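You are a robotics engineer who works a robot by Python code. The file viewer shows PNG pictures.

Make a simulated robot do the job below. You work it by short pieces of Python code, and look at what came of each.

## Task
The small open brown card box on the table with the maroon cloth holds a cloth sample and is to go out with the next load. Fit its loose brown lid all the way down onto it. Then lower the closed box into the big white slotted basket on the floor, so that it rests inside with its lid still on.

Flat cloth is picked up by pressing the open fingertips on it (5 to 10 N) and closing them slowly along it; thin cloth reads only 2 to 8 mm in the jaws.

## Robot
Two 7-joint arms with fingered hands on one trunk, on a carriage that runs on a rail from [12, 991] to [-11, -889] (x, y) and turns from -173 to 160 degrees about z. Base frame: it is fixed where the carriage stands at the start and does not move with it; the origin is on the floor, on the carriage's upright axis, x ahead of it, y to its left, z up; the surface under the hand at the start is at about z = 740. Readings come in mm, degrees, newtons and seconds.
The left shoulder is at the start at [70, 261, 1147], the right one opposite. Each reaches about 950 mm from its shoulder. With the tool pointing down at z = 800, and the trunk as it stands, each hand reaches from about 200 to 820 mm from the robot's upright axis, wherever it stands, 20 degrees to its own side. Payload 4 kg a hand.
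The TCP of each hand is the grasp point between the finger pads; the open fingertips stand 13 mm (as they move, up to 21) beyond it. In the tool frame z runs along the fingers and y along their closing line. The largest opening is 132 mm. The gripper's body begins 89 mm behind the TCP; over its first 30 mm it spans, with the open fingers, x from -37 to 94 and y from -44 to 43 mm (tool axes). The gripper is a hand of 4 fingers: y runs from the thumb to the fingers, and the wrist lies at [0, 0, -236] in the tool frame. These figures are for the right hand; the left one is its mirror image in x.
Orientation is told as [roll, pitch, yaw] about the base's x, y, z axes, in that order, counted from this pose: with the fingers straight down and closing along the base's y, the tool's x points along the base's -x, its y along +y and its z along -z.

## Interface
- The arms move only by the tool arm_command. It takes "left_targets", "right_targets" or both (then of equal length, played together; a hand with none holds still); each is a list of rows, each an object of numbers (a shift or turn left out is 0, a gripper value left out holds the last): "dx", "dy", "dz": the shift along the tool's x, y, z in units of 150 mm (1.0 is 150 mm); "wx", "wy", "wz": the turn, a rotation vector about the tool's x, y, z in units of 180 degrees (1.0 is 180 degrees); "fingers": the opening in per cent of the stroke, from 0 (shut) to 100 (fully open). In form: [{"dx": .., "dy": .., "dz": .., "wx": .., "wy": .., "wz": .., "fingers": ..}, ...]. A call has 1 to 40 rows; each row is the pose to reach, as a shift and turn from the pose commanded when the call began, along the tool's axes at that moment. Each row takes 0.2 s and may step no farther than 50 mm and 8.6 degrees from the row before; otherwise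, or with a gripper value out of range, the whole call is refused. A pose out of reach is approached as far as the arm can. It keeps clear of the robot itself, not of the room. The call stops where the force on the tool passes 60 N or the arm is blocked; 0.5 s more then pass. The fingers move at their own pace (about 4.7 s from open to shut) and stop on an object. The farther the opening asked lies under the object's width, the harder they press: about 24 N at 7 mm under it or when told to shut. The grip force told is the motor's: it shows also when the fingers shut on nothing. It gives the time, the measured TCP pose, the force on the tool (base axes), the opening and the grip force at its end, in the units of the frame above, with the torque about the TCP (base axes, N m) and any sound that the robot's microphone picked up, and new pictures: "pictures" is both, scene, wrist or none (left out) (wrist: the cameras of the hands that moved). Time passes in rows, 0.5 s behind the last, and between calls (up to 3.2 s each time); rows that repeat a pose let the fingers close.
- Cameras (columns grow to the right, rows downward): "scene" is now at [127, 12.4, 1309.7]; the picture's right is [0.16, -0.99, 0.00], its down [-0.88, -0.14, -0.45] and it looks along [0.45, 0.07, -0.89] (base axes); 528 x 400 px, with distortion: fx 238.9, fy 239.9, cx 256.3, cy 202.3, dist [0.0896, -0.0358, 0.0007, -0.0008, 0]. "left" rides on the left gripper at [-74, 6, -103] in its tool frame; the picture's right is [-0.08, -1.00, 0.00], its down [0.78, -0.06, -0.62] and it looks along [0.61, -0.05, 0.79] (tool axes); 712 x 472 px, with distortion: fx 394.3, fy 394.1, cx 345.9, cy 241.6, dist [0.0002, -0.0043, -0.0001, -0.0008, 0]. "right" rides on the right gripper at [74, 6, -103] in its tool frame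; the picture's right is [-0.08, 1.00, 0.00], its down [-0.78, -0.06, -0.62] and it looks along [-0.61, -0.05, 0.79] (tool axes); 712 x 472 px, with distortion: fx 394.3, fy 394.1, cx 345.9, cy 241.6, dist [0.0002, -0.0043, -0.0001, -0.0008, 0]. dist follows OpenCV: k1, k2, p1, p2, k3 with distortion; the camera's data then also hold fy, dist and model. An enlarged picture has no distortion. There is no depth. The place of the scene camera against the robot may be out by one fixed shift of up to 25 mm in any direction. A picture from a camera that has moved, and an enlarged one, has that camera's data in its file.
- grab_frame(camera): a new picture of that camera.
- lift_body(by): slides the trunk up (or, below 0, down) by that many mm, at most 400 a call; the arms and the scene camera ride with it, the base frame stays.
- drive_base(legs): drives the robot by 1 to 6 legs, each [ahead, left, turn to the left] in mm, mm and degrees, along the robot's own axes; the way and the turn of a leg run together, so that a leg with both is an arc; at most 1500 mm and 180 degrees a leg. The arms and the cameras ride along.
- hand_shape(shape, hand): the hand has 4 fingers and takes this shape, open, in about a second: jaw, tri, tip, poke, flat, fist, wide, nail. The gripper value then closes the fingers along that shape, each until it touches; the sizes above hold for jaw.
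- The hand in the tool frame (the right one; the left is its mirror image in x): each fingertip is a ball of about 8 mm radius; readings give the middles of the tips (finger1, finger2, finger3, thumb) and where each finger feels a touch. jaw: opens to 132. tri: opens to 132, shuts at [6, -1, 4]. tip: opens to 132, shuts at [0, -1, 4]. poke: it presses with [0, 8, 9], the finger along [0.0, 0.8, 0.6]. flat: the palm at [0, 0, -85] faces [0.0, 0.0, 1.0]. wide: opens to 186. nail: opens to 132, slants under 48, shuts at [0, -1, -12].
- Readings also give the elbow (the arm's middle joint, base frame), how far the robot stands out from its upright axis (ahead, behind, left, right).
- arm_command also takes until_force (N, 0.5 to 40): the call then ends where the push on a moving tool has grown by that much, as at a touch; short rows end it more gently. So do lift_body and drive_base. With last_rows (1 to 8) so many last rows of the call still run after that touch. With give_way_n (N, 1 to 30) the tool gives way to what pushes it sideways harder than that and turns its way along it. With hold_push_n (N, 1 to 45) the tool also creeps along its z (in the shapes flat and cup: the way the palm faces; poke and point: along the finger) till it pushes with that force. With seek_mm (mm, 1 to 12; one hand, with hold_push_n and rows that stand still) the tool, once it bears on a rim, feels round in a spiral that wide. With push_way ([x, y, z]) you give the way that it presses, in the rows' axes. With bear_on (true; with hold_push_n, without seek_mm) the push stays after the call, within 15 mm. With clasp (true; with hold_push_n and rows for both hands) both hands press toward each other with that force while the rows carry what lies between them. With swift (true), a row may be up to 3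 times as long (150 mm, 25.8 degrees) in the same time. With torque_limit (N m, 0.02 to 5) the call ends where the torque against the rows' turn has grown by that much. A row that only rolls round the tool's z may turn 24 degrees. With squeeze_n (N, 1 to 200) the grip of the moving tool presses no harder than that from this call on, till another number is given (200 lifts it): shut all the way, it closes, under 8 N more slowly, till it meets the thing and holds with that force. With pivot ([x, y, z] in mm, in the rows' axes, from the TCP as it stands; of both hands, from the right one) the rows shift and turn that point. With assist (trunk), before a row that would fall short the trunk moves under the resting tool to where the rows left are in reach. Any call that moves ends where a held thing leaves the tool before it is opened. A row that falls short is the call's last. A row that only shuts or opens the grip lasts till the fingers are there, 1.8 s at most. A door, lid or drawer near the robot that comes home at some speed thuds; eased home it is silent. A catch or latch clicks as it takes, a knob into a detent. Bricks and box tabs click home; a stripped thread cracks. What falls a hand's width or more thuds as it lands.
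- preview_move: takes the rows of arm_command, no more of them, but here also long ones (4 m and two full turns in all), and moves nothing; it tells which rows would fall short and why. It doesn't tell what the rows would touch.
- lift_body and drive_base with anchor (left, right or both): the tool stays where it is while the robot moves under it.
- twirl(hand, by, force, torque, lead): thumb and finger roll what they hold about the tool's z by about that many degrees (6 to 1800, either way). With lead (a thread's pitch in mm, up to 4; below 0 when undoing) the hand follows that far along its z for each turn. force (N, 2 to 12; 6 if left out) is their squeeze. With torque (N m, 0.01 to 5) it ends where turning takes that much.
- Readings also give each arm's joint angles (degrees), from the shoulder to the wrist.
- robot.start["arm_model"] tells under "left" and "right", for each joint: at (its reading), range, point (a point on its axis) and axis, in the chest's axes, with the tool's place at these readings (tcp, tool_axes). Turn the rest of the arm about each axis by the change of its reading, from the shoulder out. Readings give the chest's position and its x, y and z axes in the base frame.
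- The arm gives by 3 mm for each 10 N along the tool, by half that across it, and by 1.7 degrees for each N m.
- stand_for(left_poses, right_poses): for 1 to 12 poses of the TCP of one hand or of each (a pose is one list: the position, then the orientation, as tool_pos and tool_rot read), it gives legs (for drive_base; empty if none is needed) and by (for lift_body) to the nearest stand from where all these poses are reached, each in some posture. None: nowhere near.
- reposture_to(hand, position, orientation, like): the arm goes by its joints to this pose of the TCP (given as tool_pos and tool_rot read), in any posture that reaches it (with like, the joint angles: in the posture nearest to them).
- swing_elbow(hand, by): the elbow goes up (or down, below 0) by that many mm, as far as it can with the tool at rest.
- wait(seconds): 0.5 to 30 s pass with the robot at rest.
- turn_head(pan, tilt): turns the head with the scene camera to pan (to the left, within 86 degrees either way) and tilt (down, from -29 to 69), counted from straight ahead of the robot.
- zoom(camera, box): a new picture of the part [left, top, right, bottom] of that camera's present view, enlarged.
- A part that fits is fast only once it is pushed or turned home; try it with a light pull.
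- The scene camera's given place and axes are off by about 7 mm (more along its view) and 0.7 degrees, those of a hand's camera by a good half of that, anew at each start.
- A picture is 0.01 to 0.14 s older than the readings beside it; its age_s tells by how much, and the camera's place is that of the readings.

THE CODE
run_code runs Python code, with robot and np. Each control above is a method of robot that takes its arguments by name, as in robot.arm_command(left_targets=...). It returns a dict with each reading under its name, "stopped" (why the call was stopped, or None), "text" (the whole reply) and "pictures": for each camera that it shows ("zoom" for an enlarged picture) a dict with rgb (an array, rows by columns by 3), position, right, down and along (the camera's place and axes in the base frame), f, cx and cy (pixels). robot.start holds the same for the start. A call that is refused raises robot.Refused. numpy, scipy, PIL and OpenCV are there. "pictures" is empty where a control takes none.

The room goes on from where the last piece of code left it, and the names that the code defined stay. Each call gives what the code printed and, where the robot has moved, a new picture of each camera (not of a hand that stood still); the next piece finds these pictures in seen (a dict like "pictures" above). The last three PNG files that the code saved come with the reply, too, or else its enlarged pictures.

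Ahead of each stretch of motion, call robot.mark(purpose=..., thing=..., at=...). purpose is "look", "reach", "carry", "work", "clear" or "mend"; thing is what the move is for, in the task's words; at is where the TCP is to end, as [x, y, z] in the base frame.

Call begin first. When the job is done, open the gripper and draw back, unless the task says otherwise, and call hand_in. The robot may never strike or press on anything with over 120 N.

Request:
begin()

```text
The code runs in /workdir/runs/start0.
time_s: 0.0
left_tool_pos: [609.5, 252.4, 1006.7]
left_tool_rot: [0.0, 0.0, 0.0]
left_force: [-0.3, -0.6, -0.5]
left_moment: [-0.01, 0.01, 0.0]
left_width: 131.8
left_grasp_force: 0.0
left_shape: jaw
left_fingertips: [[-22.8, 74.2, 4.8], [0.7, 74.1, 5.0], [22.8, 73.9, 4.7], [-0.3, -75.8, 4.3]]
left_joint angles: [95.1, 40.1, -82.8, 77.4, -88.4, 101.1, -52.3]
left_elbow: [374.2, 481.5, 1178.3]
right_tool_pos: [581.6, -331.2, 960.5]
right_tool_rot: [0.0, 0.0, 0.0]
right_force: [-0.3, -1.1, 0.8]
right_moment: [0.03, 0.02, 0.0]
right_width: 132.0
right_grasp_force: 0.0
right_shape: jaw
right_fingertips: [[23.6, 74.7, 4.6], [0.5, 73.7, 5.1], [-23.2, 73.8, 4.4], [-0.3, -75.0, 4.3]]
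right_joint angles: [97.7, 52.1, -93.8, 84.5, -85.6, 92.7, 122.3]
right_elbow: [321.5, -538.1, 1179.5]
trunk travel left (down, up): [-625.0, 315.0]
robot x, y, heading: [1.7, 0.7, 0.0]
stands out: [710.0, 219.0, 1202.0, 1100.0]
chest position: [-0.2, 0.1, 1147.0]
chest axes: [[1.0, 0.0, 0.0], [0.0, 1.0, 0.0], [0.0, 0.0, 1.0]]
head pan, tilt: [9.1, 63.1]
at 0 s; pictures: scene, right, left
```

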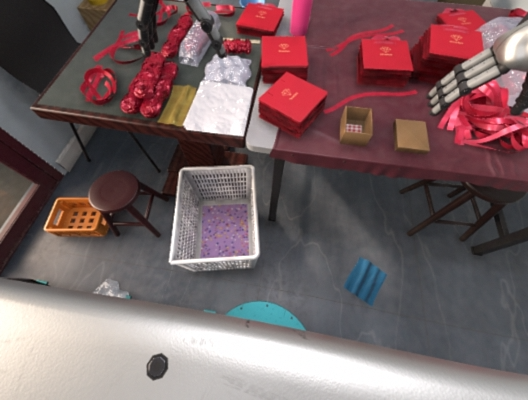

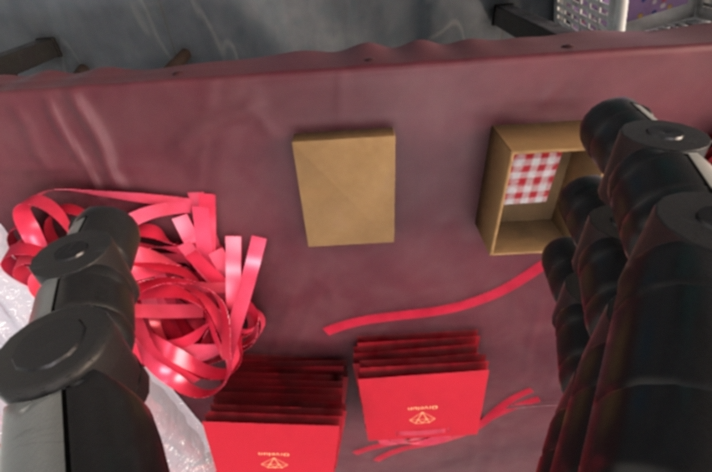

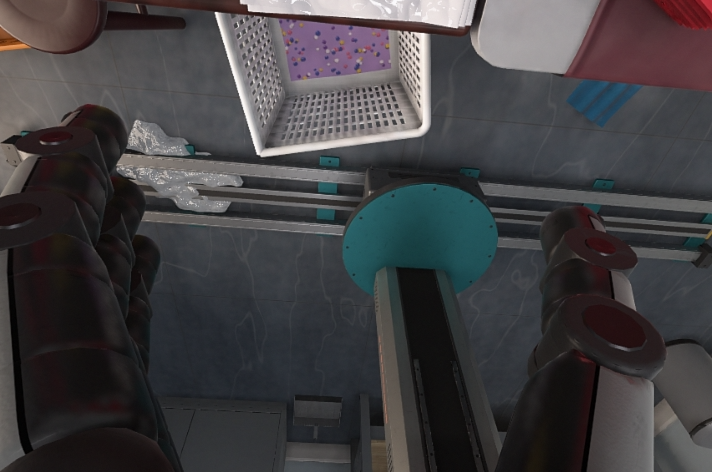

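```python
import json
from PIL import Image
s=robot.start
print(s.keys())
for k,v in s['pictures'].items():
    print(k,{a:b for a,b in v.items() if a!='rgb'})
print(s['arm_model'])
z1=robot.zoom(camera='scene',box=[325,85,445,175])['pictures']['zoom']
print({a:b for a,b in z1.items() if a!='rgb'},z1['rgb'].shape)
z2=robot.zoom(camera='right',box=[270,100,450,280])['pictures']['zoom']
print({a:b for a,b in z2.items() if a!='rgb'},z2['rgb'].shape)
z3=robot.zoom(camera='right',box=[450,100,630,280])['pictures']['zoom']
print({a:b for a,b in z3.items() if a!='rgb'},z3['rgb'].shape)
for n,z in (('z1',z1),('z2',z2),('z3',z3)): Image.fromarray(z['rgb']).save(n+'.png')
```

```text
dict_keys(['stopped', 'text', 'time_s', 'left_tool_pos', 'left_tool_rot', 'left_force', 'left_moment', 'left_width', 'left_grasp_force', 'left_shape', 'left_fingertips', 'left_joint angles', 'left_elbow', 'right_tool_pos', 'right_tool_rot', 'right_force', 'right_moment', 'right_width', 'right_grasp_force', 'right_shape', 'right_fingertips', 'right_joint angles', 'right_elbow', 'trunk travel left (down, up)', 'robot x, y, heading', 'stands out', 'chest position', 'chest axes', 'head pan, tilt', 'pictures', 'arm_model'])
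scene {'position': array([ 127. ,   12.4, 1309.7]), 'right': array([ 0.1586, -0.9873,  0.    ]), 'down': array([-0.8806, -0.1415, -0.4523]), 'along': array([ 0.4465,  0.0717, -0.8919]), 'f': 238.9, 'cx': 256.3, 'cy': 202.3, 'fy': 239.9, 'dist': array([ 0.0896, -0.0358,  0.0007, -0.0008,  0.    ]), 'model': 'radial', 'age_s': 0.036}
right {'position': array([ 508.9, -326.6, 1063.2]), 'right': array([ 7.78e-02,  9.97e-01, -1.00e-04]), 'down': array([ 0.785 , -0.0613,  0.6165]), 'along': array([ 0.6146, -0.048 , -0.7874]), 'f': 394.3, 'cx': 345.9, 'cy': 241.6, 'fy': 394.1, 'dist': array([ 0.0002, -0.0043, -0.0001, -0.0008,  0.    ]), 'model': 'radial', 'age_s': 0.039}
left {'position': array([ 683. ,  258.8, 1110.4]), 'right': array([ 7.810e-02, -9.969e-01, -3.000e-04]), 'down': array([-0.7853, -0.0617,  0.6161]), 'along': array([-0.6143, -0.0479, -0.7877]), 'f': 394.3, 'cx': 345.9, 'cy': 241.6, 'fy': 394.1, 'dist': array([ 0.0002, -0.0043, -0.0001, -0.0008,  0.    ]), 'model': 'radial', 'age_s': 0.039}
{'left': {'at': [95.1, 40.11, -82.81, 77.4, -88.43, 101.06, -52.28], 'range': [[-66.0, 170.0], [-23.0, 147.0], [-147.0, 147.0], [2.0, 144.0], [-164.0, 164.0], [-115.0, 115.0], [-172.0, 172.0]], 'point': [[70.0, 187.9, 0.0], [70.0, 261.0, 0.0], [155.2, 333.0, 7.6], [373.4, 477.3, 31.0], [474.6, 438.8, 52.1], [609.5, 252.7, 95.2], [609.5, 252.7, 40.2]], 'axis': [[0.0, -1.0, 0.0], [-0.0888, 0.0, 0.996], [-0.7617, -0.6443, -0.0679], [0.1684, -0.0957, -0.9811], [-0.7767, 0.5999, -0.1919], [0.6113, 0.7914, -0.0002], [0.0001, 0.0001, 1.0]], 'slides': [False, False, False, False, False, False, False], 'tcp': [609.5, 252.7, -141.1], 'tool_axes': [[-1.0, -0.0006, 0.0001], [-0.0006, 1.0, -0.0001], [-0.0001, -0.0001, -1.0]]}, 'right': {'at': [97.67, 52.11, -93.82, 84.46, -85.55, 92.68,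 122.32], 'range': [[-66.0, 170.0], [-23.0, 147.0], [-147.0, 147.0], [2.0, 144.0], [-164.0, 164.0], [-115.0, 115.0], [-172.0, 172.0]], 'point': [[70.0, -187.9, 0.0], [70.0, -261.0, 0.0], [138.0, -349.3, 9.2], [321.5, -535.9, 31.8], [427.4, -505.9, 39.2], [582.5, -331.3, 49.7], [582.5, -331.3, -5.3]], 'axis': [[0.0, -1.0, 0.0], [0.1335, 0.0, -0.991], [0.6086, -0.7892, 0.082], [-0.0811, 0.0409, 0.9959], [0.8444, 0.5336, 0.0468], [-0.5342, 0.8454, -0.0003], [0.0002, -0.0003, -1.0]], 'slides': [False, False, False, False, False, False, False], 'tcp': [582.6, -331.4, -186.7], 'tool_axes': [[-1.0, 0.0005, -0.0002], [0.0005, 1.0, -0.0003], [0.0002, -0.0003, -1.0]]}}
{'position': array([ 127. ,   12.4, 1309.7]), 'right': array([ 0.1586, -0.9873,  0.    ]), 'down': array([-0.8806, -0.1415, -0.4523]), 'along': array([ 0.4465,  0.0717, -0.8919]), 'f': 1084.7, 'cx': -301.3, 'cy': 518.4, 'age_s': 0.036} (399, 528, 3)
{'position': array([ 508.9, -326.6, 1063.2]), 'right': array([ 7.78e-02,  9.97e-01, -1.00e-04]), 'down': array([ 0.785 , -0.0613,  0.6165]), 'along': array([ 0.6146, -0.048 , -0.7874]), 'f': 1039.1, 'cx': 318.6, 'cy': 373.3, 'age_s': 0.039} (475, 712, 3)
{'position': array([ 508.9, -326.6, 1063.2]), 'right': array([ 7.78e-02,  9.97e-01, -1.00e-04]), 'down': array([ 0.785 , -0.0613,  0.6165]), 'along': array([ 0.6146, -0.048 , -0.7874]), 'f': 1036.6, 'cx': -155.8, 'cy': 373.3, 'age_s': 0.039} (475, 712, 3)
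at 0 s; pictures: z1.png, z2.png, z3.png
```

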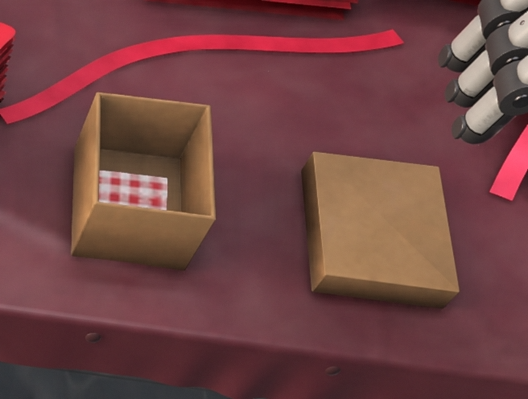

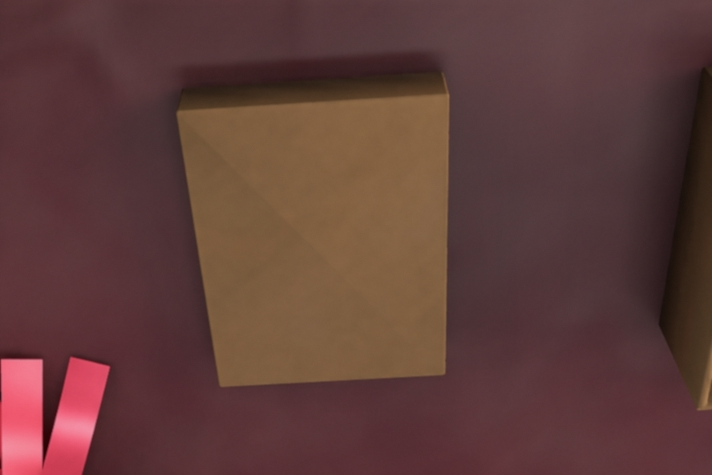

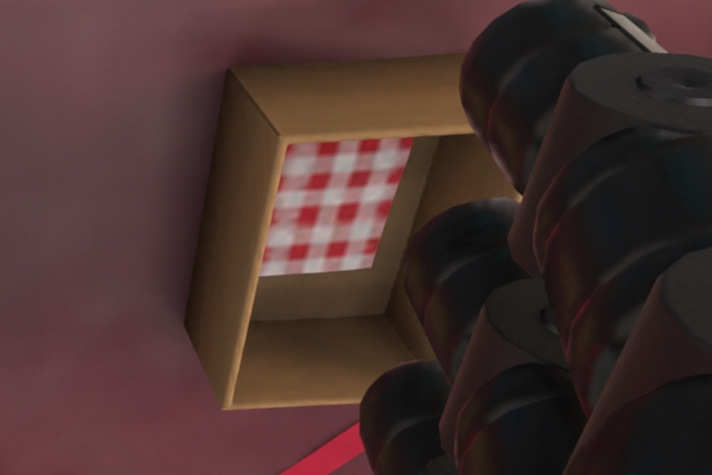

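```python
import cv2
from scipy.spatial.transform import Rotation as Rot
from scipy.optimize import least_squares
np.set_printoptions(precision=2,suppress=True,linewidth=150)
def ray(p,u,v):
    if 'dist' in p and p['dist'] is not None:
        K=np.array([[p['f'],0,p['cx']],[0,p.get('fy',p['f']),p['cy']],[0,0,1]])
        x,y=cv2.undistortPoints(np.array([[[u,v]]],float),K,np.array(p['dist']))[0,0]
    else:
        x=(u-p['cx'])/p['f']; y=(v-p['cy'])/p['f']
    d=np.array(p['right'])*x+np.array(p['down'])*y+np.array(p['along'])
    return np.array(p['position'],float),d/np.linalg.norm(d)
def onz(p,u,v,z):
    o,d=ray(p,u,v); return o+d*(z-o[2])/d[2]
def tri(*obs):
    A=np.zeros((3,3));b=np.zeros(3);R=[]
    for p,u,v in obs:
        o,d=ray(p,u,v);M=np.eye(3)-np.outer(d,d);A+=M;b+=M@o;R.append((o,M))
    X=np.linalg.solve(A,b);return X,[round(np.linalg.norm(M@(X-o)),1) for o,M in R]
def proj(p,X):
    X=np.atleast_2d(X)-np.array(p['position'])
    c=np.stack([X@np.array(p['right']),X@np.array(p['down']),X@np.array(p['along'])],1)
    if 'dist' in p and p['dist'] is not None:
        K=np.array([[p['f'],0,p['cx']],[0,p.get('fy',p['f']),p['cy']],[0,0,1]])
        return cv2.projectPoints(c,np.zeros(3),np.zeros(3),K,np.array(p['dist']))[0][:,0]
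    return np.stack([c[:,0]/c[:,2]*p['f']+p['cx'],c[:,1]/c[:,2]*p['f']+p['cy']],1)
# lid: scene far-left (313,152), far-right (439,167), near-right(459,291), near-left(326,275)
L={'farL':((313,152),(445,374)),'farR':((439,167),(220,386)),'nearR':((459,291),(178,111)),'nearL':((326,275),(449,94)),'nearLb':((311,291),(443,72)),'nearRb':((443,307),(183,90))}
for k,(a,b) in L.items(): print(k,*tri((z1,*a),(z2,*b)))
B={'farR':((210,105),(224,409)),'nearR':((215,219),(281,136)),'nearRb':((186,268),(229,69))}
for k,(a,b) in B.items(): print(k,*tri((z1,*a),(z3,*b)))
z4=robot.zoom(camera='scene',box=[328,98,388,152])['pictures']['zoom']
z5=robot.zoom(camera='scene',box=[382,108,442,162])['pictures']['zoom']
z6=robot.zoom(camera='scene',box=[130,130,310,290])['pictures']['zoom']
for n,z in (('z4',z4),('z5',z5),('z6',z6)): Image.fromarray(z['rgb']).resize((z['rgb'].shape[1]*2,z['rgb'].shape[0]*2),Image.BICUBIC).save(n+'.png')
```

```text
farL [ 728.12 -301.87  781.41] [np.float64(3.7), np.float64(3.7)]
farR [ 724.53 -379.33  784.44] [np.float64(4.3), np.float64(4.3)]
nearR [ 628.5  -380.61  776.02] [np.float64(4.9), np.float64(4.9)]
nearL [ 628.65 -301.32  776.68] [np.float64(4.9), np.float64(4.9)]
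nearLb [ 629.76 -301.14  758.87] [np.float64(4.4), np.float64(4.4)]
nearRb [ 629.14 -380.97  759.34] [np.float64(4.9), np.float64(4.9)]
farR [ 726.77 -223.91  809.79] [np.float64(2.9), np.float64(2.9)]
nearR [ 633.98 -222.52  806.64] [np.float64(4.1), np.float64(4.1)]
nearRb [ 634.09 -222.94  760.95] [np.float64(3.9), np.float64(3.9)]
at 0 s; pictures: z4.png, z5.png, z6.png
```

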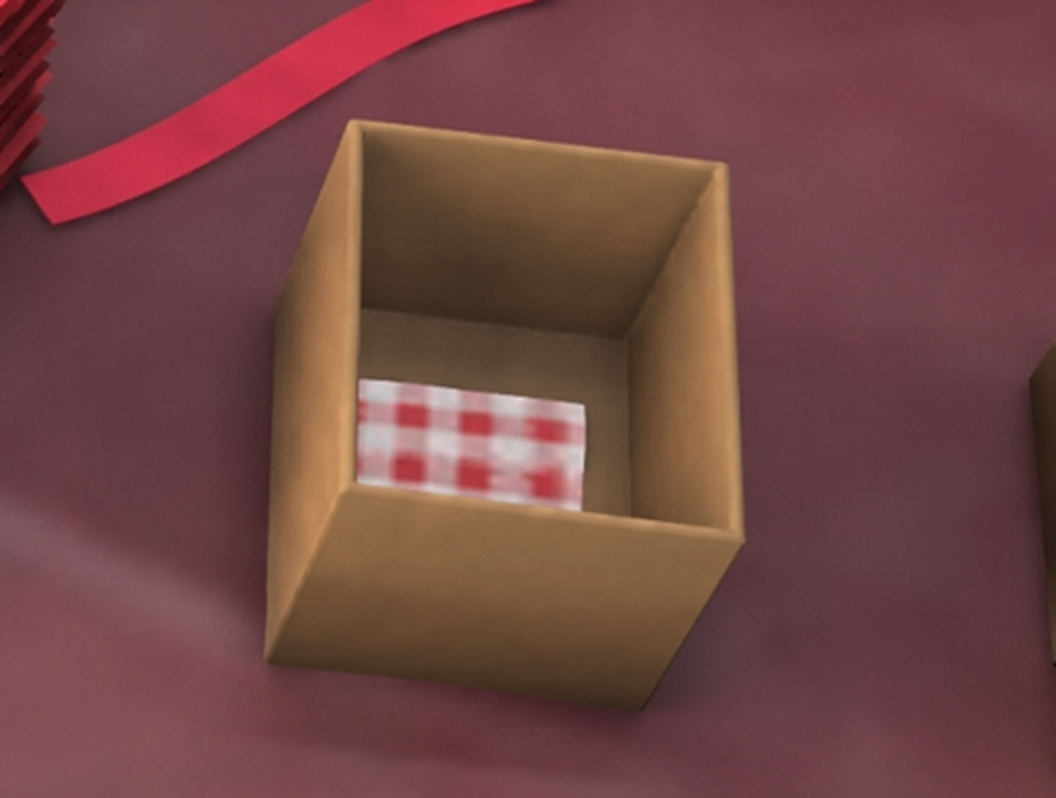

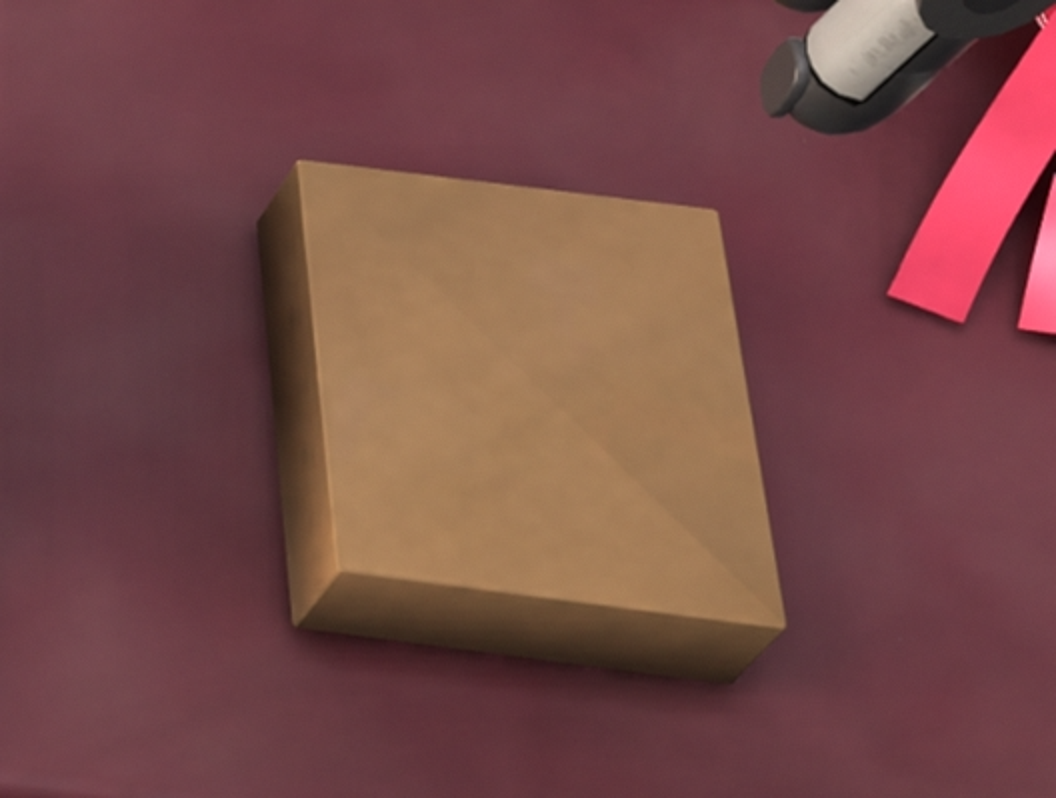

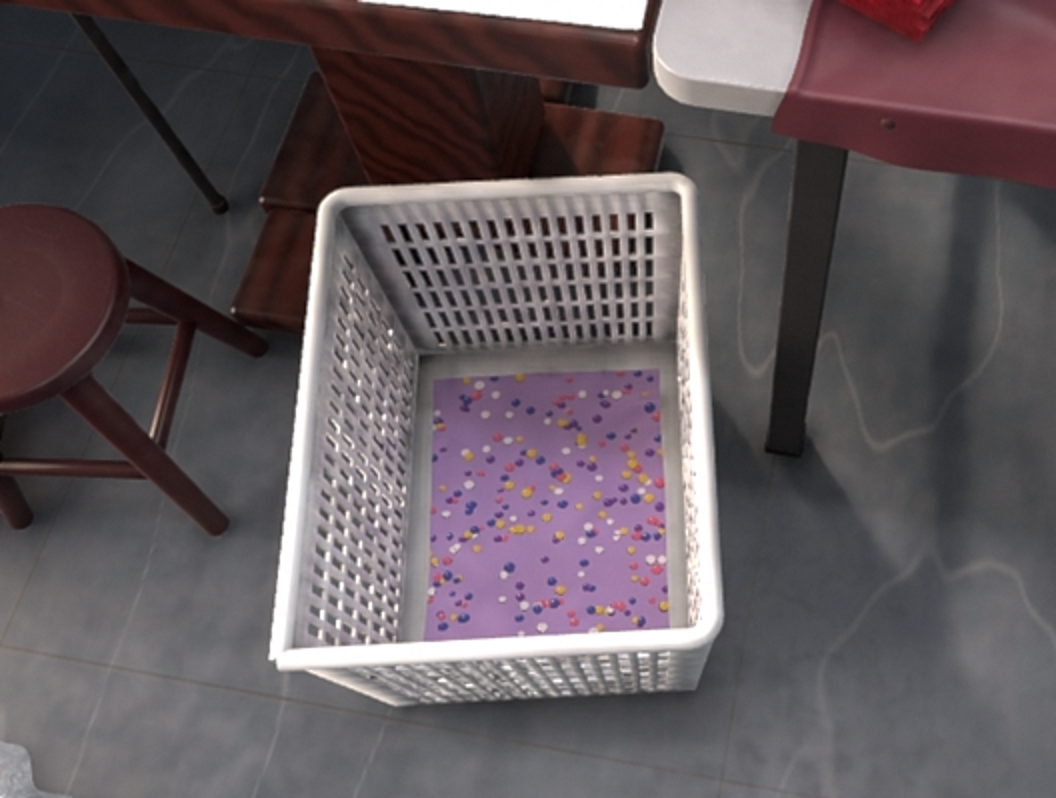

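```python
for zt in (760,770,780):
    P=np.array([onz(z2,*L[k][1],zt) for k in ('farL','farR','nearR','nearL')])
    print('hand',zt,P.mean(0),[round(np.linalg.norm(P[i]-P[(i+1)%4]),1) for i in range(4)],[round(np.degrees(np.arctan2(*(P[i]-P[(i+1)%4])[1::-1])),1) for i in range(4)])
    P=np.array([onz(z5,u/2-.25,v/2-.25,zt) for u,v in ((298,160),(718,210),(786,627),(341,572))])
    print('scene',zt,P.mean(0),[round(np.linalg.norm(P[i]-P[(i+1)%4]),1) for i in range(4)],[round(np.degrees(np.arctan2(*(P[i]-P[(i+1)%4])[1::-1])),1) for i in range(4)])
    P=np.array([onz(z4,u/2-.25,v/2-.25,zt+30) for u,v in ((350,119),(727,162),(745,541),(346,490))])
    print('scene box',zt+30,P.mean(0),[round(np.linalg.norm(P[i]-P[(i+1)%4]),1) for i in range(4)],[round(np.degrees(np.arctan2(*(P[i]-P[(i+1)%4])[1::-1])),1) for i in range(4)])
z7=robot.zoom(camera='left',box=[200,0,460,172])['pictures']['zoom']
z8=robot.zoom(camera='scene',box=[408,30,528,130])['pictures']['zoom']
def toolR(rot):
    return Rot.from_euler('xyz',rot,degrees=True).as_matrix()@np.diag([-1,1,-1.])
tips=np.array(s['right_tool_pos'])+np.array(s['right_fingertips'])@toolR(s['right_tool_rot']).T
im=cv2.resize(z8['rgb'],None,fx=2,fy=2,interpolation=cv2.INTER_CUBIC)
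for t,q in zip(tips,proj(z8,tips)):
    r=8*z8['f']/((t-z8['position'])@z8['along'])
    cv2.circle(im,(int(q[0]*2),int(q[1]*2)),int(2*r),(0,255,0),1)
Image.fromarray(im).save('z8.png')
z9=robot.zoom(camera='scene',box=[120,0,240,90])['pictures']['zoom']
tipsL=np.array(s['left_tool_pos'])+np.array(s['left_fingertips'])@toolR(s['left_tool_rot']).T
im=cv2.resize(z9['rgb'],None,fx=2,fy=2,interpolation=cv2.INTER_CUBIC)
for t,q in zip(tipsL,proj(z9,tipsL)):
    r=8*z9['f']/((t-z9['position'])@z9['along'])
    cv2.circle(im,(int(q[0]*2),int(q[1]*2)),int(2*r),(0,255,0),1)
Image.fromarray(im).save('z9.png')
Image.fromarray(z7['rgb']).save('z7.png')
```

```text
hand 760 [ 694.51 -339.49  760.  ] [np.float64(84.0), np.float64(109.3), np.float64(83.6), np.float64(109.1)] [np.float64(89.4), np.float64(-1.0), np.float64(-90.7), np.float64(179.2)]
scene 760 [ 692.98 -355.08  760.  ] [np.float64(83.1), np.float64(108.3), np.float64(82.3), np.float64(108.7)] [np.float64(89.6), np.float64(-1.5), np.float64(-90.1), np.float64(179.0)]
scene box 790 [ 696.12 -194.88  790.  ] [np.float64(74.5), np.float64(100.5), np.float64(73.9), np.float64(99.9)] [np.float64(89.8), np.float64(-1.0), np.float64(-90.7), np.float64(179.3)]
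hand 770 [ 688.39 -339.07  770.  ] [np.float64(81.2), np.float64(105.7), np.float64(80.9), np.float64(105.5)] [np.float64(89.4), np.float64(-1.0), np.float64(-90.7), np.float64(179.2)]
scene 770 [ 682.69 -348.39  770.  ] [np.float64(81.6), np.float64(106.3), np.float64(80.8), np.float64(106.7)] [np.float64(89.6), np.float64(-1.5), np.float64(-90.1), np.float64(179.0)]
scene box 800 [ 685.16 -190.89  800.  ] [np.float64(73.0), np.float64(98.6), np.float64(72.5), np.float64(98.0)] [np.float64(89.8), np.float64(-1.0), np.float64(-90.7), np.float64(179.3)]
hand 780 [ 682.27 -338.64  780.  ] [np.float64(78.4), np.float64(102.1), np.float64(78.1), np.float64(101.9)] [np.float64(89.4), np.float64(-1.0), np.float64(-90.7), np.float64(179.2)]
scene 780 [ 672.39 -341.71  780.  ] [np.float64(80.1), np.float64(104.4), np.float64(79.3), np.float64(104.7)] [np.float64(89.6), np.float64(-1.5), np.float64(-90.1), np.float64(179.0)]
scene box 810 [ 674.21 -186.9   810.  ] [np.float64(71.6), np.float64(96.7), np.float64(71.1), np.float64(96.0)] [np.float64(89.8), np.float64(-1.0), np.float64(-90.7), np.float64(179.3)]
at 0 s; pictures: z8.png, z9.png, z7.png
```

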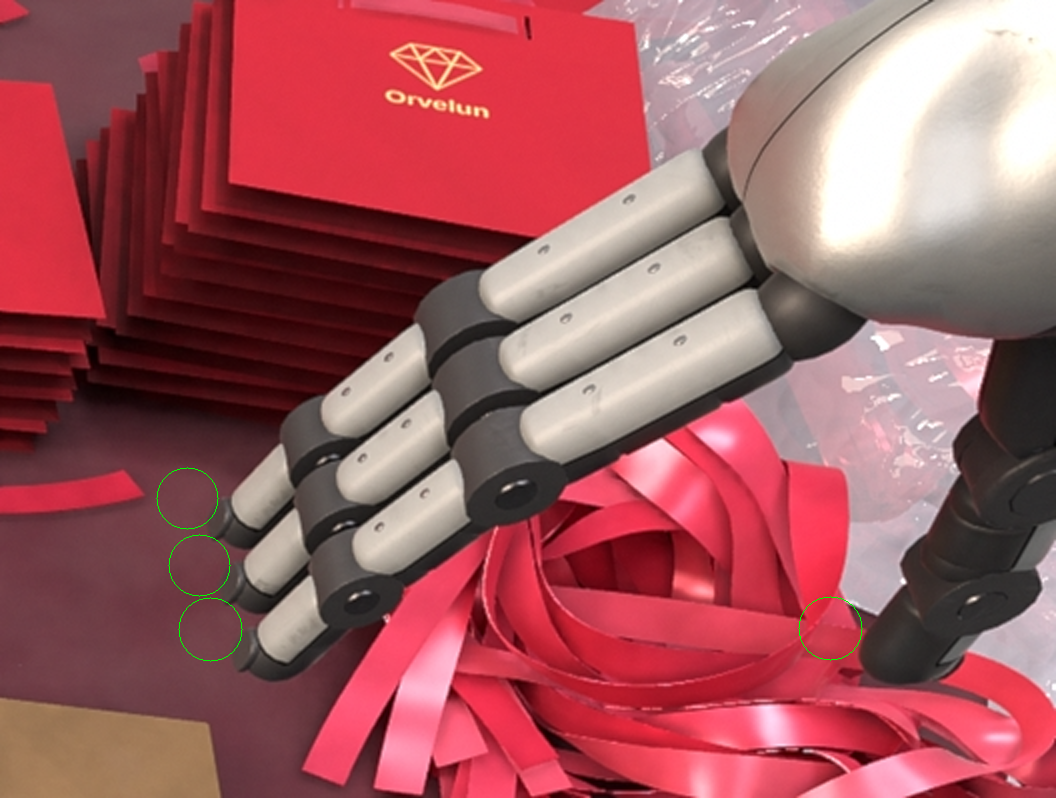

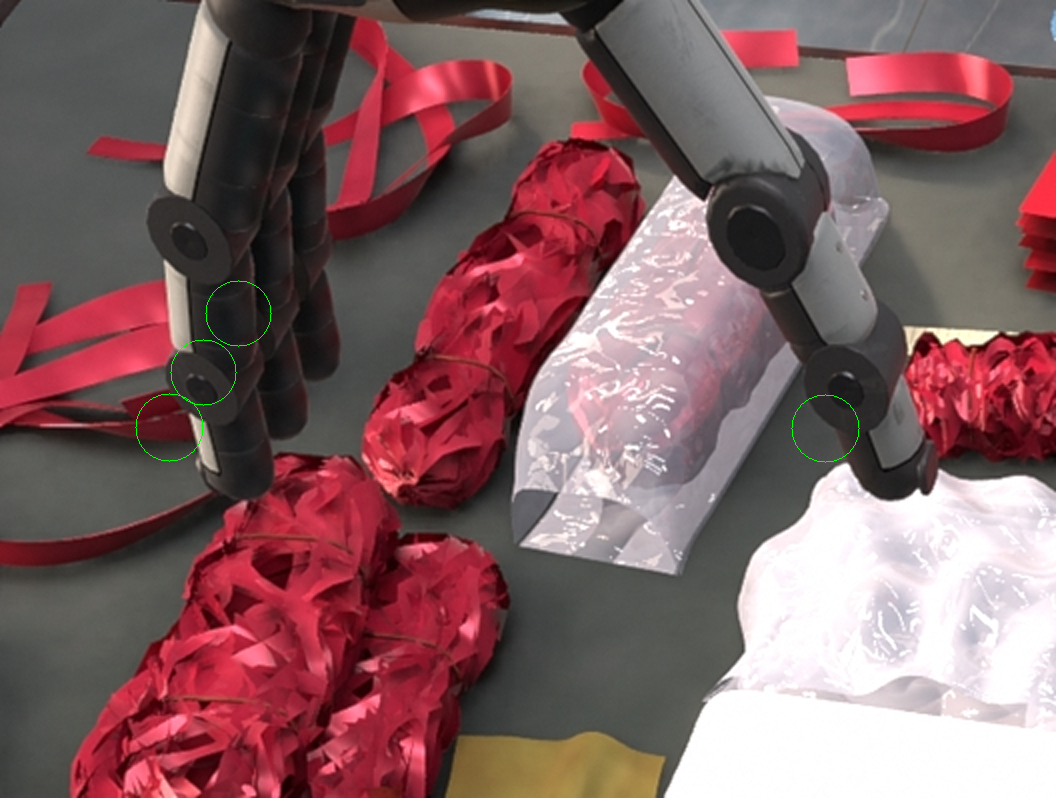

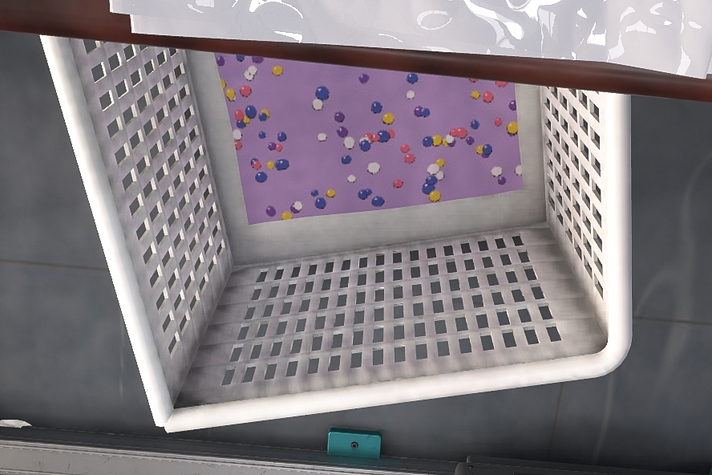

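```python
obs=[(z8,tips[2],(250,522)),(z8,tips[1],(263,586)),(z8,tips[0],(277,651)),(z8,tips[3],(893,652)),
     (z9,tipsL[2],(237,468)),(z9,tipsL[1],(275,408)),(z9,tipsL[0],(310,349)),(z9,tipsL[3],(888,467))]
def corr(p,c):
    # c: shift in camera axes (3), rotvec deg in camera axes (3)
    A=np.stack([p['right'],p['down'],p['along']],1); q=dict(p)
    q['position']=np.array(p['position'])+A@c[:3]
    A2=A@Rot.from_rotvec(np.radians(c[3:])).as_matrix()
    q['right'],q['down'],q['along']=A2.T
    return q
def res(c):
    r=[(proj(corr(p,c),X)[0]-np.array(uv)/2)/2 for p,X,uv in obs]
    out=list(np.concatenate(r))
    for k,(a,b) in L.items(): out.append(tri0((corr(z1,c),*a),(z2,*b))/3)
    return np.r_[out,c[:3]/15,c[3:]/0.5]
def tri0(a,b):
    o1,d1=ray(*a);o2,d2=ray(*b);n=np.cross(d1,d2);return (o2-o1)@n/np.linalg.norm(n)
f=least_squares(res,np.zeros(6));cS=f.x;print(cS,f.fun, corr(z1,cS)['position']-z1['position'])
for k,(a,b) in L.items(): print(k,*tri((corr(z1,cS),*a),(z2,*b)))
for k,(a,b) in B.items(): print(k,*tri((corr(z1,cS),*a),(z3,*b)))
z6c=corr(z6,cS)
print('basket nearL',tri((z6c,275/2,662/2),(z7,163,428)))
print('basket nearR',tri((z6c,712/2,632/2),(z7,615,360)))
for zz in (280,300,320):
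  print(zz,[onz(z6c,u/2,v/2,zz) for u,v in ((320,190),(695,172),(725,642),(270,668))])
print([onz(z6c,u/2,v/2,10) for u,v in ((419,353),(677,340),(434,379),(659,368))])
print([onz(z7,u,v,10) for u,v in ((232,265),(548,222),(248,225),(523,189))])
print([onz(z6c,u/2,v/2,0) for u,v in ((395,706),(696,689))])
sc=corr(s['pictures']['scene'],cS)
print('table edges',[onz(sc,u,v,740) for u,v in ((30,108),(245,138),(247,146),(275,150),(400,165),(520,180))])
print('stool',[onz(sc,u,v,450) for u,v in ((113,190),(139,188))])
```

```text
[-15.55  -9.68  -2.71  -0.31  -0.16   0.26] [-0.4  -0.53 -0.33  0.52 -0.87  0.5   0.51 -0.72  0.81 -0.3  -0.58  0.5  -1.14  0.21  1.45 -0.84 -0.02 -0.   -0.68 -0.27 -0.66 -0.72 -1.04 -0.65
 -0.18 -0.62 -0.31  0.52] [ 4.84 16.53  6.79]
farL [ 748.92 -298.45  760.8 ] [np.float64(0.0), np.float64(0.0)]
farR [ 748.8  -382.35  759.89] [np.float64(0.0), np.float64(0.0)]
nearR [ 640.07 -379.74  760.42] [np.float64(1.0), np.float64(1.0)]
nearL [ 640.32 -296.7   761.04] [np.float64(0.4), np.float64(0.4)]
nearLb [ 641.16 -296.47  742.93] [np.float64(1.0), np.float64(1.0)]
nearRb [ 640.4  -379.92  743.54] [np.float64(1.1), np.float64(1.1)]
farR [ 744.9  -215.62  793.68] [np.float64(0.2), np.float64(0.2)]
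nearR [ 645.46 -213.96  793.1 ] [np.float64(0.5), np.float64(0.5)]
nearRb [ 645.06 -214.65  746.23] [np.float64(1.0), np.float64(1.0)]
basket nearL (array([295.12, 412.79, 331.91]), [np.float64(0.9), np.float64(0.9)])
basket nearR (array([375.05,  68.39, 324.59]), [np.float64(2.4), np.float64(2.4)])
280 [array([777.59, 537.73, 280.  ]), array([858.9 , 159.02, 280.  ]), array([380.21,  55.57, 280.  ]), array([298.39, 434.63, 280.  ])]
300 [array([765.13, 527.91, 300.  ]), array([844.87, 156.51, 300.  ]), array([375.42,  55.06, 300.  ]), array([295.18, 426.8 , 300.  ])]
320 [array([752.67, 518.1 , 320.  ]), array([830.84, 154.  , 320.  ]), array([370.63,  54.54, 320.  ]), array([291.96, 418.97, 320.  ])]
[array([734.55, 480.98,  10.  ]), array([800.08, 174.97,  10.  ]), array([703.34, 454.08,  10.  ]), array([759.28, 190.05,  10.  ])]
[array([318.48, 398.71,  10.  ]), array([384.44,  89.07,  10.  ]), array([358.59, 382.38,  10.  ]), array([412.83, 118.06,  10.  ])]
[array([325.36, 399.83,  -0.  ]), array([392.64,  85.94,   0.  ])]
table edges [array([635.38, 836.01, 740.  ]), array([629.94, 145.48, 740.  ]), array([600.41, 134.06, 740.  ]), array([598.36,  48.05, 740.  ]), array([ 595.43, -307.88,  740.  ]), array([ 590.38, -608.4 ,  740.  ])]
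stool [array([525.28, 683.78, 450.  ]), array([550.24, 586.38, 450.  ])]
at 0 s; pictures: none, as the robot has not moved
```

```python
print('beads',tri((z6c,509/2,567/2),(z7,322,92)),tri((z6c,664/2,606/2),(z7,513,128)),tri((z6c,552/2,581/2),(z7,377,107)))
cmd={'right':[np.array([582.4,-331.4,960.4]),toolR([0,0,0])],'left':[np.array([609.5,252.6,1006.3]),toolR([0,0,0])]}
def rowfor(hand,p,R,f=None):
    p0,R0=cmd[hand]; d=R0.T@(np.array(p)-p0)/150; w=Rot.from_matrix(R0.T@R).as_rotvec()/np.pi
    r=dict(dx=d[0],dy=d[1],dz=d[2],wx=w[0],wy=w[1],wz=w[2]); r={k:float(v) for k,v in r.items()}
    if f is not None: r['fingers']=float(f)
    return r
def path(hand,pts,n,rot=None,ease=True):
    # Bezier through control points pts (from the commanded pose), eased
    p0,R0=cmd[hand]; C=[p0]+[np.array(q,float) for q in pts]
    R1=R0 if rot is None else toolR(rot); w=Rot.from_matrix(R0.T@R1).as_rotvec()
    def bez(t):
        Q=list(C)
        while len(Q)>1: Q=[(1-t)*a+t*b for a,b in zip(Q,Q[1:])]
        return Q[0]
    T=np.linspace(0,1,200);P=np.array([bez(t) for t in T]);S=np.r_[0,np.cumsum(np.linalg.norm(np.diff(P,axis=0),axis=1))]
    out=[]
    for i in range(1,n+1):
        u=i/n; e=(0.5-0.5*np.cos(np.pi*u)) if ease else u
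        t=np.interp(e*S[-1],S,T) if S[-1]>1e-6 else e
        out.append((bez(t),R0@Rot.from_rotvec(w*e).as_matrix()))
    return out
def show(r,hand='right'):
    print('stopped:',r['stopped'])
    for k in r:
        if k.startswith(hand) or k in('time_s','sound','chest position','robot x, y, heading') or 'sound' in k: print(' ',k,r[k])
def go(hand,poses,f=None,**kw):
    rows=[rowfor(hand,p,R,(f[i] if isinstance(f,(list,np.ndarray)) else f)) for i,(p,R) in enumerate(poses)]
    r=robot.arm_command(**{hand+'_targets':rows},**kw)
    if r['stopped'] or 'hold_push_n' in kw or 'give_way_n' in kw:
        cmd[hand]=[np.array(r[hand+'_tool_pos']),toolR(r[hand+'_tool_rot'])]
    else: cmd[hand]=[np.array(poses[-1][0]),poses[-1][1]]
    return r
robot.mark(purpose='reach',thing='brown lid',at=[694,-339,765])
r=go('right',path('right',[[655,-338,850]],7,rot=[0,0,-0.8]),f=84)
print(r['text'])
```

```text
beads (array([485.33, 311.03,  25.93]), [np.float64(2.3), np.float64(2.3)]) (array([469.03, 135.1 ,  24.59]), [np.float64(2.0), np.float64(2.0)]) (array([477.06, 260.83,  26.31]), [np.float64(2.2), np.float64(2.2)])
time_s: 1.8
left_tool_pos: [609.6, 252.4, 1006.7]
left_tool_rot: [0.0, 0.0, 0.0]
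left_force: [-0.6, 0.0, 0.2]
left_moment: [0.0, 0.02, 0.01]
left_width: 131.8
left_grasp_force: 0.1
left_shape: jaw
left_fingertips: [[-22.8, 74.2, 4.8], [0.7, 74.1, 5.0], [22.8, 73.9, 4.7], [-0.3, -75.8, 4.3]]
left_joint angles: [95.1, 40.1, -82.8, 77.4, -88.4, 101.1, -52.3]
left_elbow: [374.2, 481.5, 1178.3]
right_tool_pos: [655.8, -339.0, 850.4]
right_tool_rot: [0.0, 0.3, -0.6]
right_force: [0.6, -0.8, -0.3]
right_moment: [0.02, 0.03, -0.04]
right_width: 109.0
right_grasp_force: 0.1
right_shape: jaw
right_fingertips: [[23.2, 62.9, 6.1], [-0.4, 63.0, 5.3], [-23.8, 63.2, 6.0], [-0.2, -65.0, 4.0]]
right_joint angles: [87.0, 42.5, -95.2, 64.0, -88.6, 82.8, 112.1]
right_elbow: [364.4, -488.5, 1126.3]
right joints allow a turn about the tool's z of: [60.0, -280.0]
trunk travel left (down, up): [-625.0, 315.0]
robot x, y, heading: [1.7, 0.7, 0.0]
stands out: [725.0, 218.0, 1202.0, 1100.0]
chest position: [-0.2, 0.1, 1147.0]
chest axes: [[1.0, 0.0, -0.0001], [0.0, 1.0, 0.0], [0.0001, 0.0, 1.0]]
head pan, tilt: [9.1, 63.1]
at 2 s; pictures: scene, right
```

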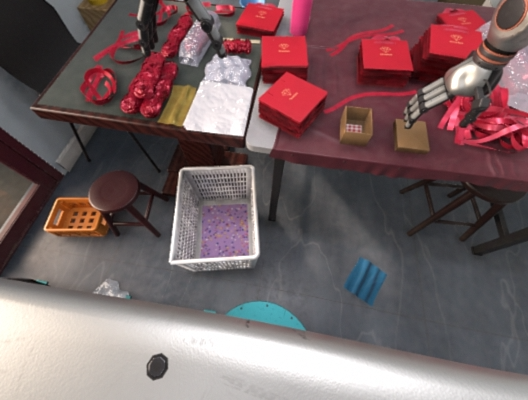

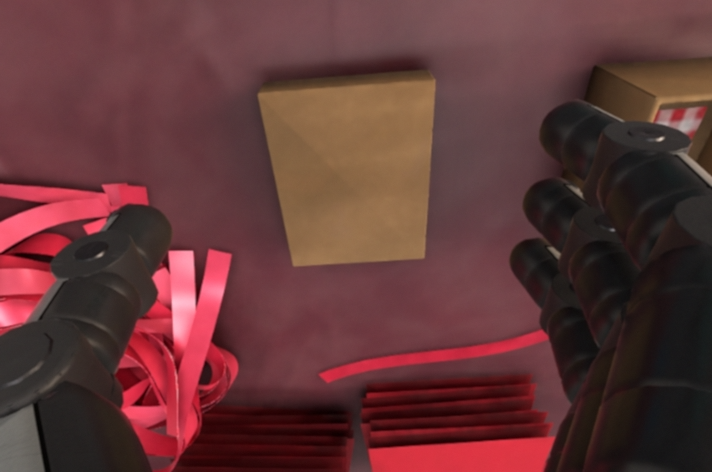

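```python
r1=r
y1=robot.zoom(camera='right',box=[200,60,500,280])['pictures']['zoom']
y2=robot.zoom(camera='right',box=[540,45,712,160])['pictures']['zoom']
print({a:b for a,b in y1.items() if a!='rgb'});print({a:b for a,b in y2.items() if a!='rgb'})
Image.fromarray(y1['rgb']).save('y1.png');Image.fromarray(y2['rgb']).save('y2.png')
```

```text
{'position': array([ 582.9, -331.9,  954.2]), 'right': array([ 0.09,  1.  , -0.  ]), 'down': array([ 0.79, -0.07,  0.61]), 'along': array([ 0.61, -0.05, -0.79]), 'f': 849.5, 'cx': 346.6, 'cy': 391.7, 'age_s': 0.038}
{'position': array([ 582.9, -331.9,  954.2]), 'right': array([ 0.09,  1.  , -0.  ]), 'down': array([ 0.79, -0.07,  0.61]), 'along': array([ 0.61, -0.05, -0.79]), 'f': 1609.3, 'cx': -793.6, 'cy': 807.9, 'age_s': 0.038}
at 2 s; pictures: y1.png, y2.png
```

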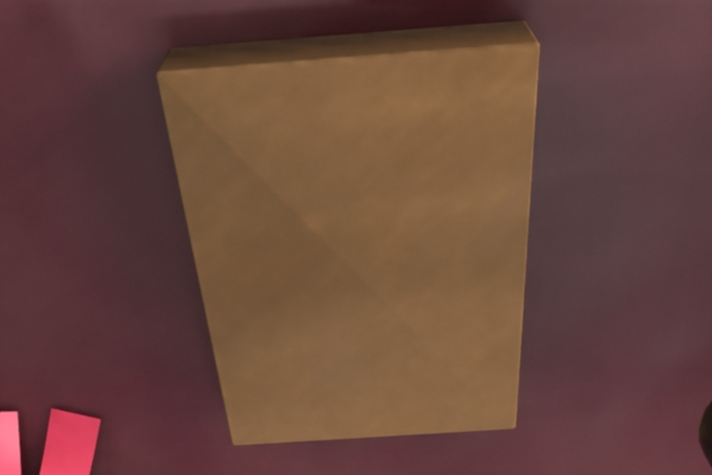

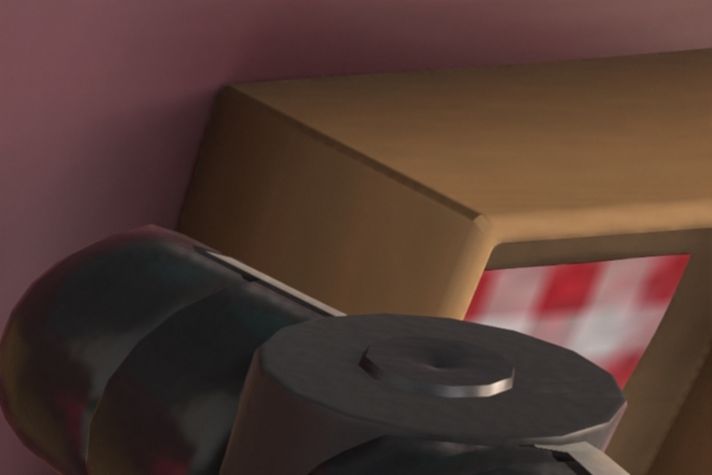

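```python
from scipy.ndimage import map_coordinates, gaussian_filter1d
SG=np.array([[a,b,c] for a in(-1,1) for b in(-1,1) for c in(-1,1)],float)
def cuboid(c,R,dim): return dict(c=np.array(c,float),R=R,h=np.array(dim,float)/2)
def Rz(a): return Rot.from_euler('z',a,degrees=True).as_matrix()
def sil_edges(cb,o):
    q=cb['R'].T@(o-cb['c']);E=[]
    for ax in range(3):
        a,b=[i for i in range(3) if i!=ax]
        for sa in(-1,1):
            for sb in(-1,1):
                if (sa*q[a]>cb['h'][a])!=(sb*q[b]>cb['h'][b]):
                    e0=np.zeros(3);e0[a]=sa;e0[b]=sb;e1=e0.copy();e0[ax]=-1;e1[ax]=1;E.append((e0,e1))
    return E
def cpt(cb,e): return cb['c']+cb['R']@(e*cb['h'])
def extract(p,cb,W=10,n=24,mode='maroon'):
    im=p['rgb'].astype(float);F=im[...,1]-im[...,2];M=im[...,0]-im[...,1];H,Wd=F.shape;out=[]
    cc=proj(p,cb['c'])[0]
    for e0,e1 in sil_edges(cb,np.array(p['position'])):
        a,b=proj(p,[cpt(cb,e0),cpt(cb,e1)]);t=(b-a)/np.linalg.norm(b-a);nn=np.array([-t[1],t[0]])
        if nn@(a-cc)<0: nn=-nn
        pts=[];m=int(np.clip(np.linalg.norm(b-a)/6,3,n))
        for u in np.linspace(.12,.88,m):
            q=a+(b-a)*u;ss=np.arange(-W-4,W+4.01,.25)
            Q=q+ss[:,None]*nn
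            if Q.min()<2 or Q[:,0].max()>Wd-3 or Q[:,1].max()>H-3: continue
            f=np.mean([map_coordinates(F,(Q+k*t)[:,::-1].T,order=1) for k in(-2,-1,0,1,2)],0)
            mm=np.mean([map_coordinates(M,(Q+k*t)[:,::-1].T,order=1) for k in(-2,0,2)],0)
            g=-gaussian_filter1d(f,4,order=1);g[:16]=0;g[-16:]=0;i=g.argmax()
            if f[i-14]-f[i+14]<12 or f[i+14]>0 or f[i-14]<6 or (mode=='maroon' and mm[i+14]<12): continue
            pts.append(Q[i])
        if len(pts)>=2: out.append((e0,e1,np.array(pts)))
    return out
def eres(p,cb,E):
    o=[]
    for e0,e1,pts in E:
        A,Bq=cpt(cb,e0),cpt(cb,e1);a,b=proj(p,[A,Bq]);t=(b-a)/np.linalg.norm(b-a);nn=np.array([-t[1],t[0]])
        o.append((pts-a)@nn*((((A+Bq)/2-p['position'])@p['along'])/p['f']))
    return np.concatenate(o) if o else np.zeros(0)
def draw(p,cbs,Es=(),sc=1,name=None):
    im=cv2.resize(p['rgb'],None,fx=sc,fy=sc,interpolation=cv2.INTER_CUBIC)
    cols=[(0,255,0),(0,200,255),(255,255,0)]
    for k,cb in enumerate(cbs):
        P=(proj(p,[cpt(cb,e) for e in SG])+.5)*sc-.5
        for i in range(8):
            for j in range(i):
                if np.abs(SG[i]-SG[j]).sum()==2: cv2.line(im,tuple(int(v*16) for v in P[i]),tuple(int(v*16) for v in P[j]),cols[k],1,cv2.LINE_AA,4)
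    for E in Es:
        for _,_,pts in E:
            for q in pts: cv2.circle(im,tuple(int(round((v+.5)*sc-.5)) for v in q),2,(255,255,255),-1)
    if name: Image.fromarray(im).save(name)
    return im
def unpack(x):
    z0=x[0]
    lid=cuboid([x[1],x[2],z0+x[6]/2],Rz(x[3]),x[4:7]);box=cuboid([x[7],x[8],z0+x[12]/2],Rz(x[9]),x[10:13])
    return {'lid':lid,'box':box},x[13:19],x[19:25],x[25:].reshape(-1,6)
views=[(z2,'lid',0),(z3,'box',0),(y1,'lid',1),(y2,'box',1),(z4,'box','S'),(z5,'lid','S')]
def cam(x,p,k):
    _,cH,cS_,V=unpack(x); return corr(p,cS_) if k=='S' else corr(p,cH+V[k])
x=np.r_[742,694.5,-339.5,-.8,109,84,18.5,695.5,-177.5,-.8,100,74,51,np.zeros(6),cS,np.zeros(12)]
def BA(x,views,Ws=(14,7,5),extra=None):
    for W in Ws:
        ob=unpack(x)[0];EE=[extract(cam(x,p,k),ob[o],W) for p,o,k in views]
        def rs(x):
            ob,cH,cS_,V=unpack(x)
            r=[eres(cam(x,p,k),ob[o],E)/0.4 for (p,o,k),E in zip(views,EE)]
            r=[np.sign(q)*np.sqrt(2*(np.sqrt(1+q*q)-1)) for q in r]
            r+=[(proj(corr(p,cS_),X)[0]-np.array(uv)/2)/3 for p,X,uv in obs]
            r+=[cH[:3]/2.5,cH[3:]/.35,cS_[:3]/15,cS_[3:]/.5,(V/np.array([.5,.5,.5,.05,.05,.05])).ravel()]
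            if extra: r.append(extra(x))
            return np.concatenate(r)
        f=least_squares(rs,x);x=f.x
    sd=np.sqrt(np.diag(np.linalg.inv(f.jac.T@f.jac)))
    ob=unpack(x)[0]
    print('z0',x[0],'lid',x[1:7],'box',x[7:13]);print('sd',sd[:13]);print('cH',x[13:19],'cS',x[19:25],'V',x[25:])
    print([ (len(q),round(float(q.std()),2)) for q in [eres(cam(x,p,k),ob[o],E) for (p,o,k),E in zip(views,EE)]])
    return x,EE
x,EE=BA(x,views)
ob=unpack(x)[0]
ims=[draw(cam(x,p,k),[ob[o]],[E]) for (p,o,k),E in zip(views,EE)]
Image.fromarray(np.vstack([np.hstack(ims[:2]),np.hstack(ims[2:4])])).save('a.png');Image.fromarray(np.hstack(ims[4:])).save('b.png')
```

```text
z0 747.6933657783577 lid [ 690.85 -335.     -0.88  106.34   81.85   17.74] box [ 693.57 -176.1    -1.03   98.92   74.13   48.36]
sd [1.99 2.03 1.37 0.15 0.46 0.32 0.27 2.01 0.86 0.18 0.42 0.29 0.28]
cH [ 1.65 -1.19  2.86 -0.01  0.35  0.28] cS [-11.3   -9.29  -3.79  -0.33  -0.46   0.08] V [ 0.42 -0.06  0.32 -0.01  0.02  0.   -0.35  0.01 -0.2   0.01 -0.02  0.  ]
[(84, 0.08), (47, 0.09), (98, 0.08), (10, 0.05), (128, 0.11), (105, 0.08)]
at 2 s; pictures: a.png, b.png
```

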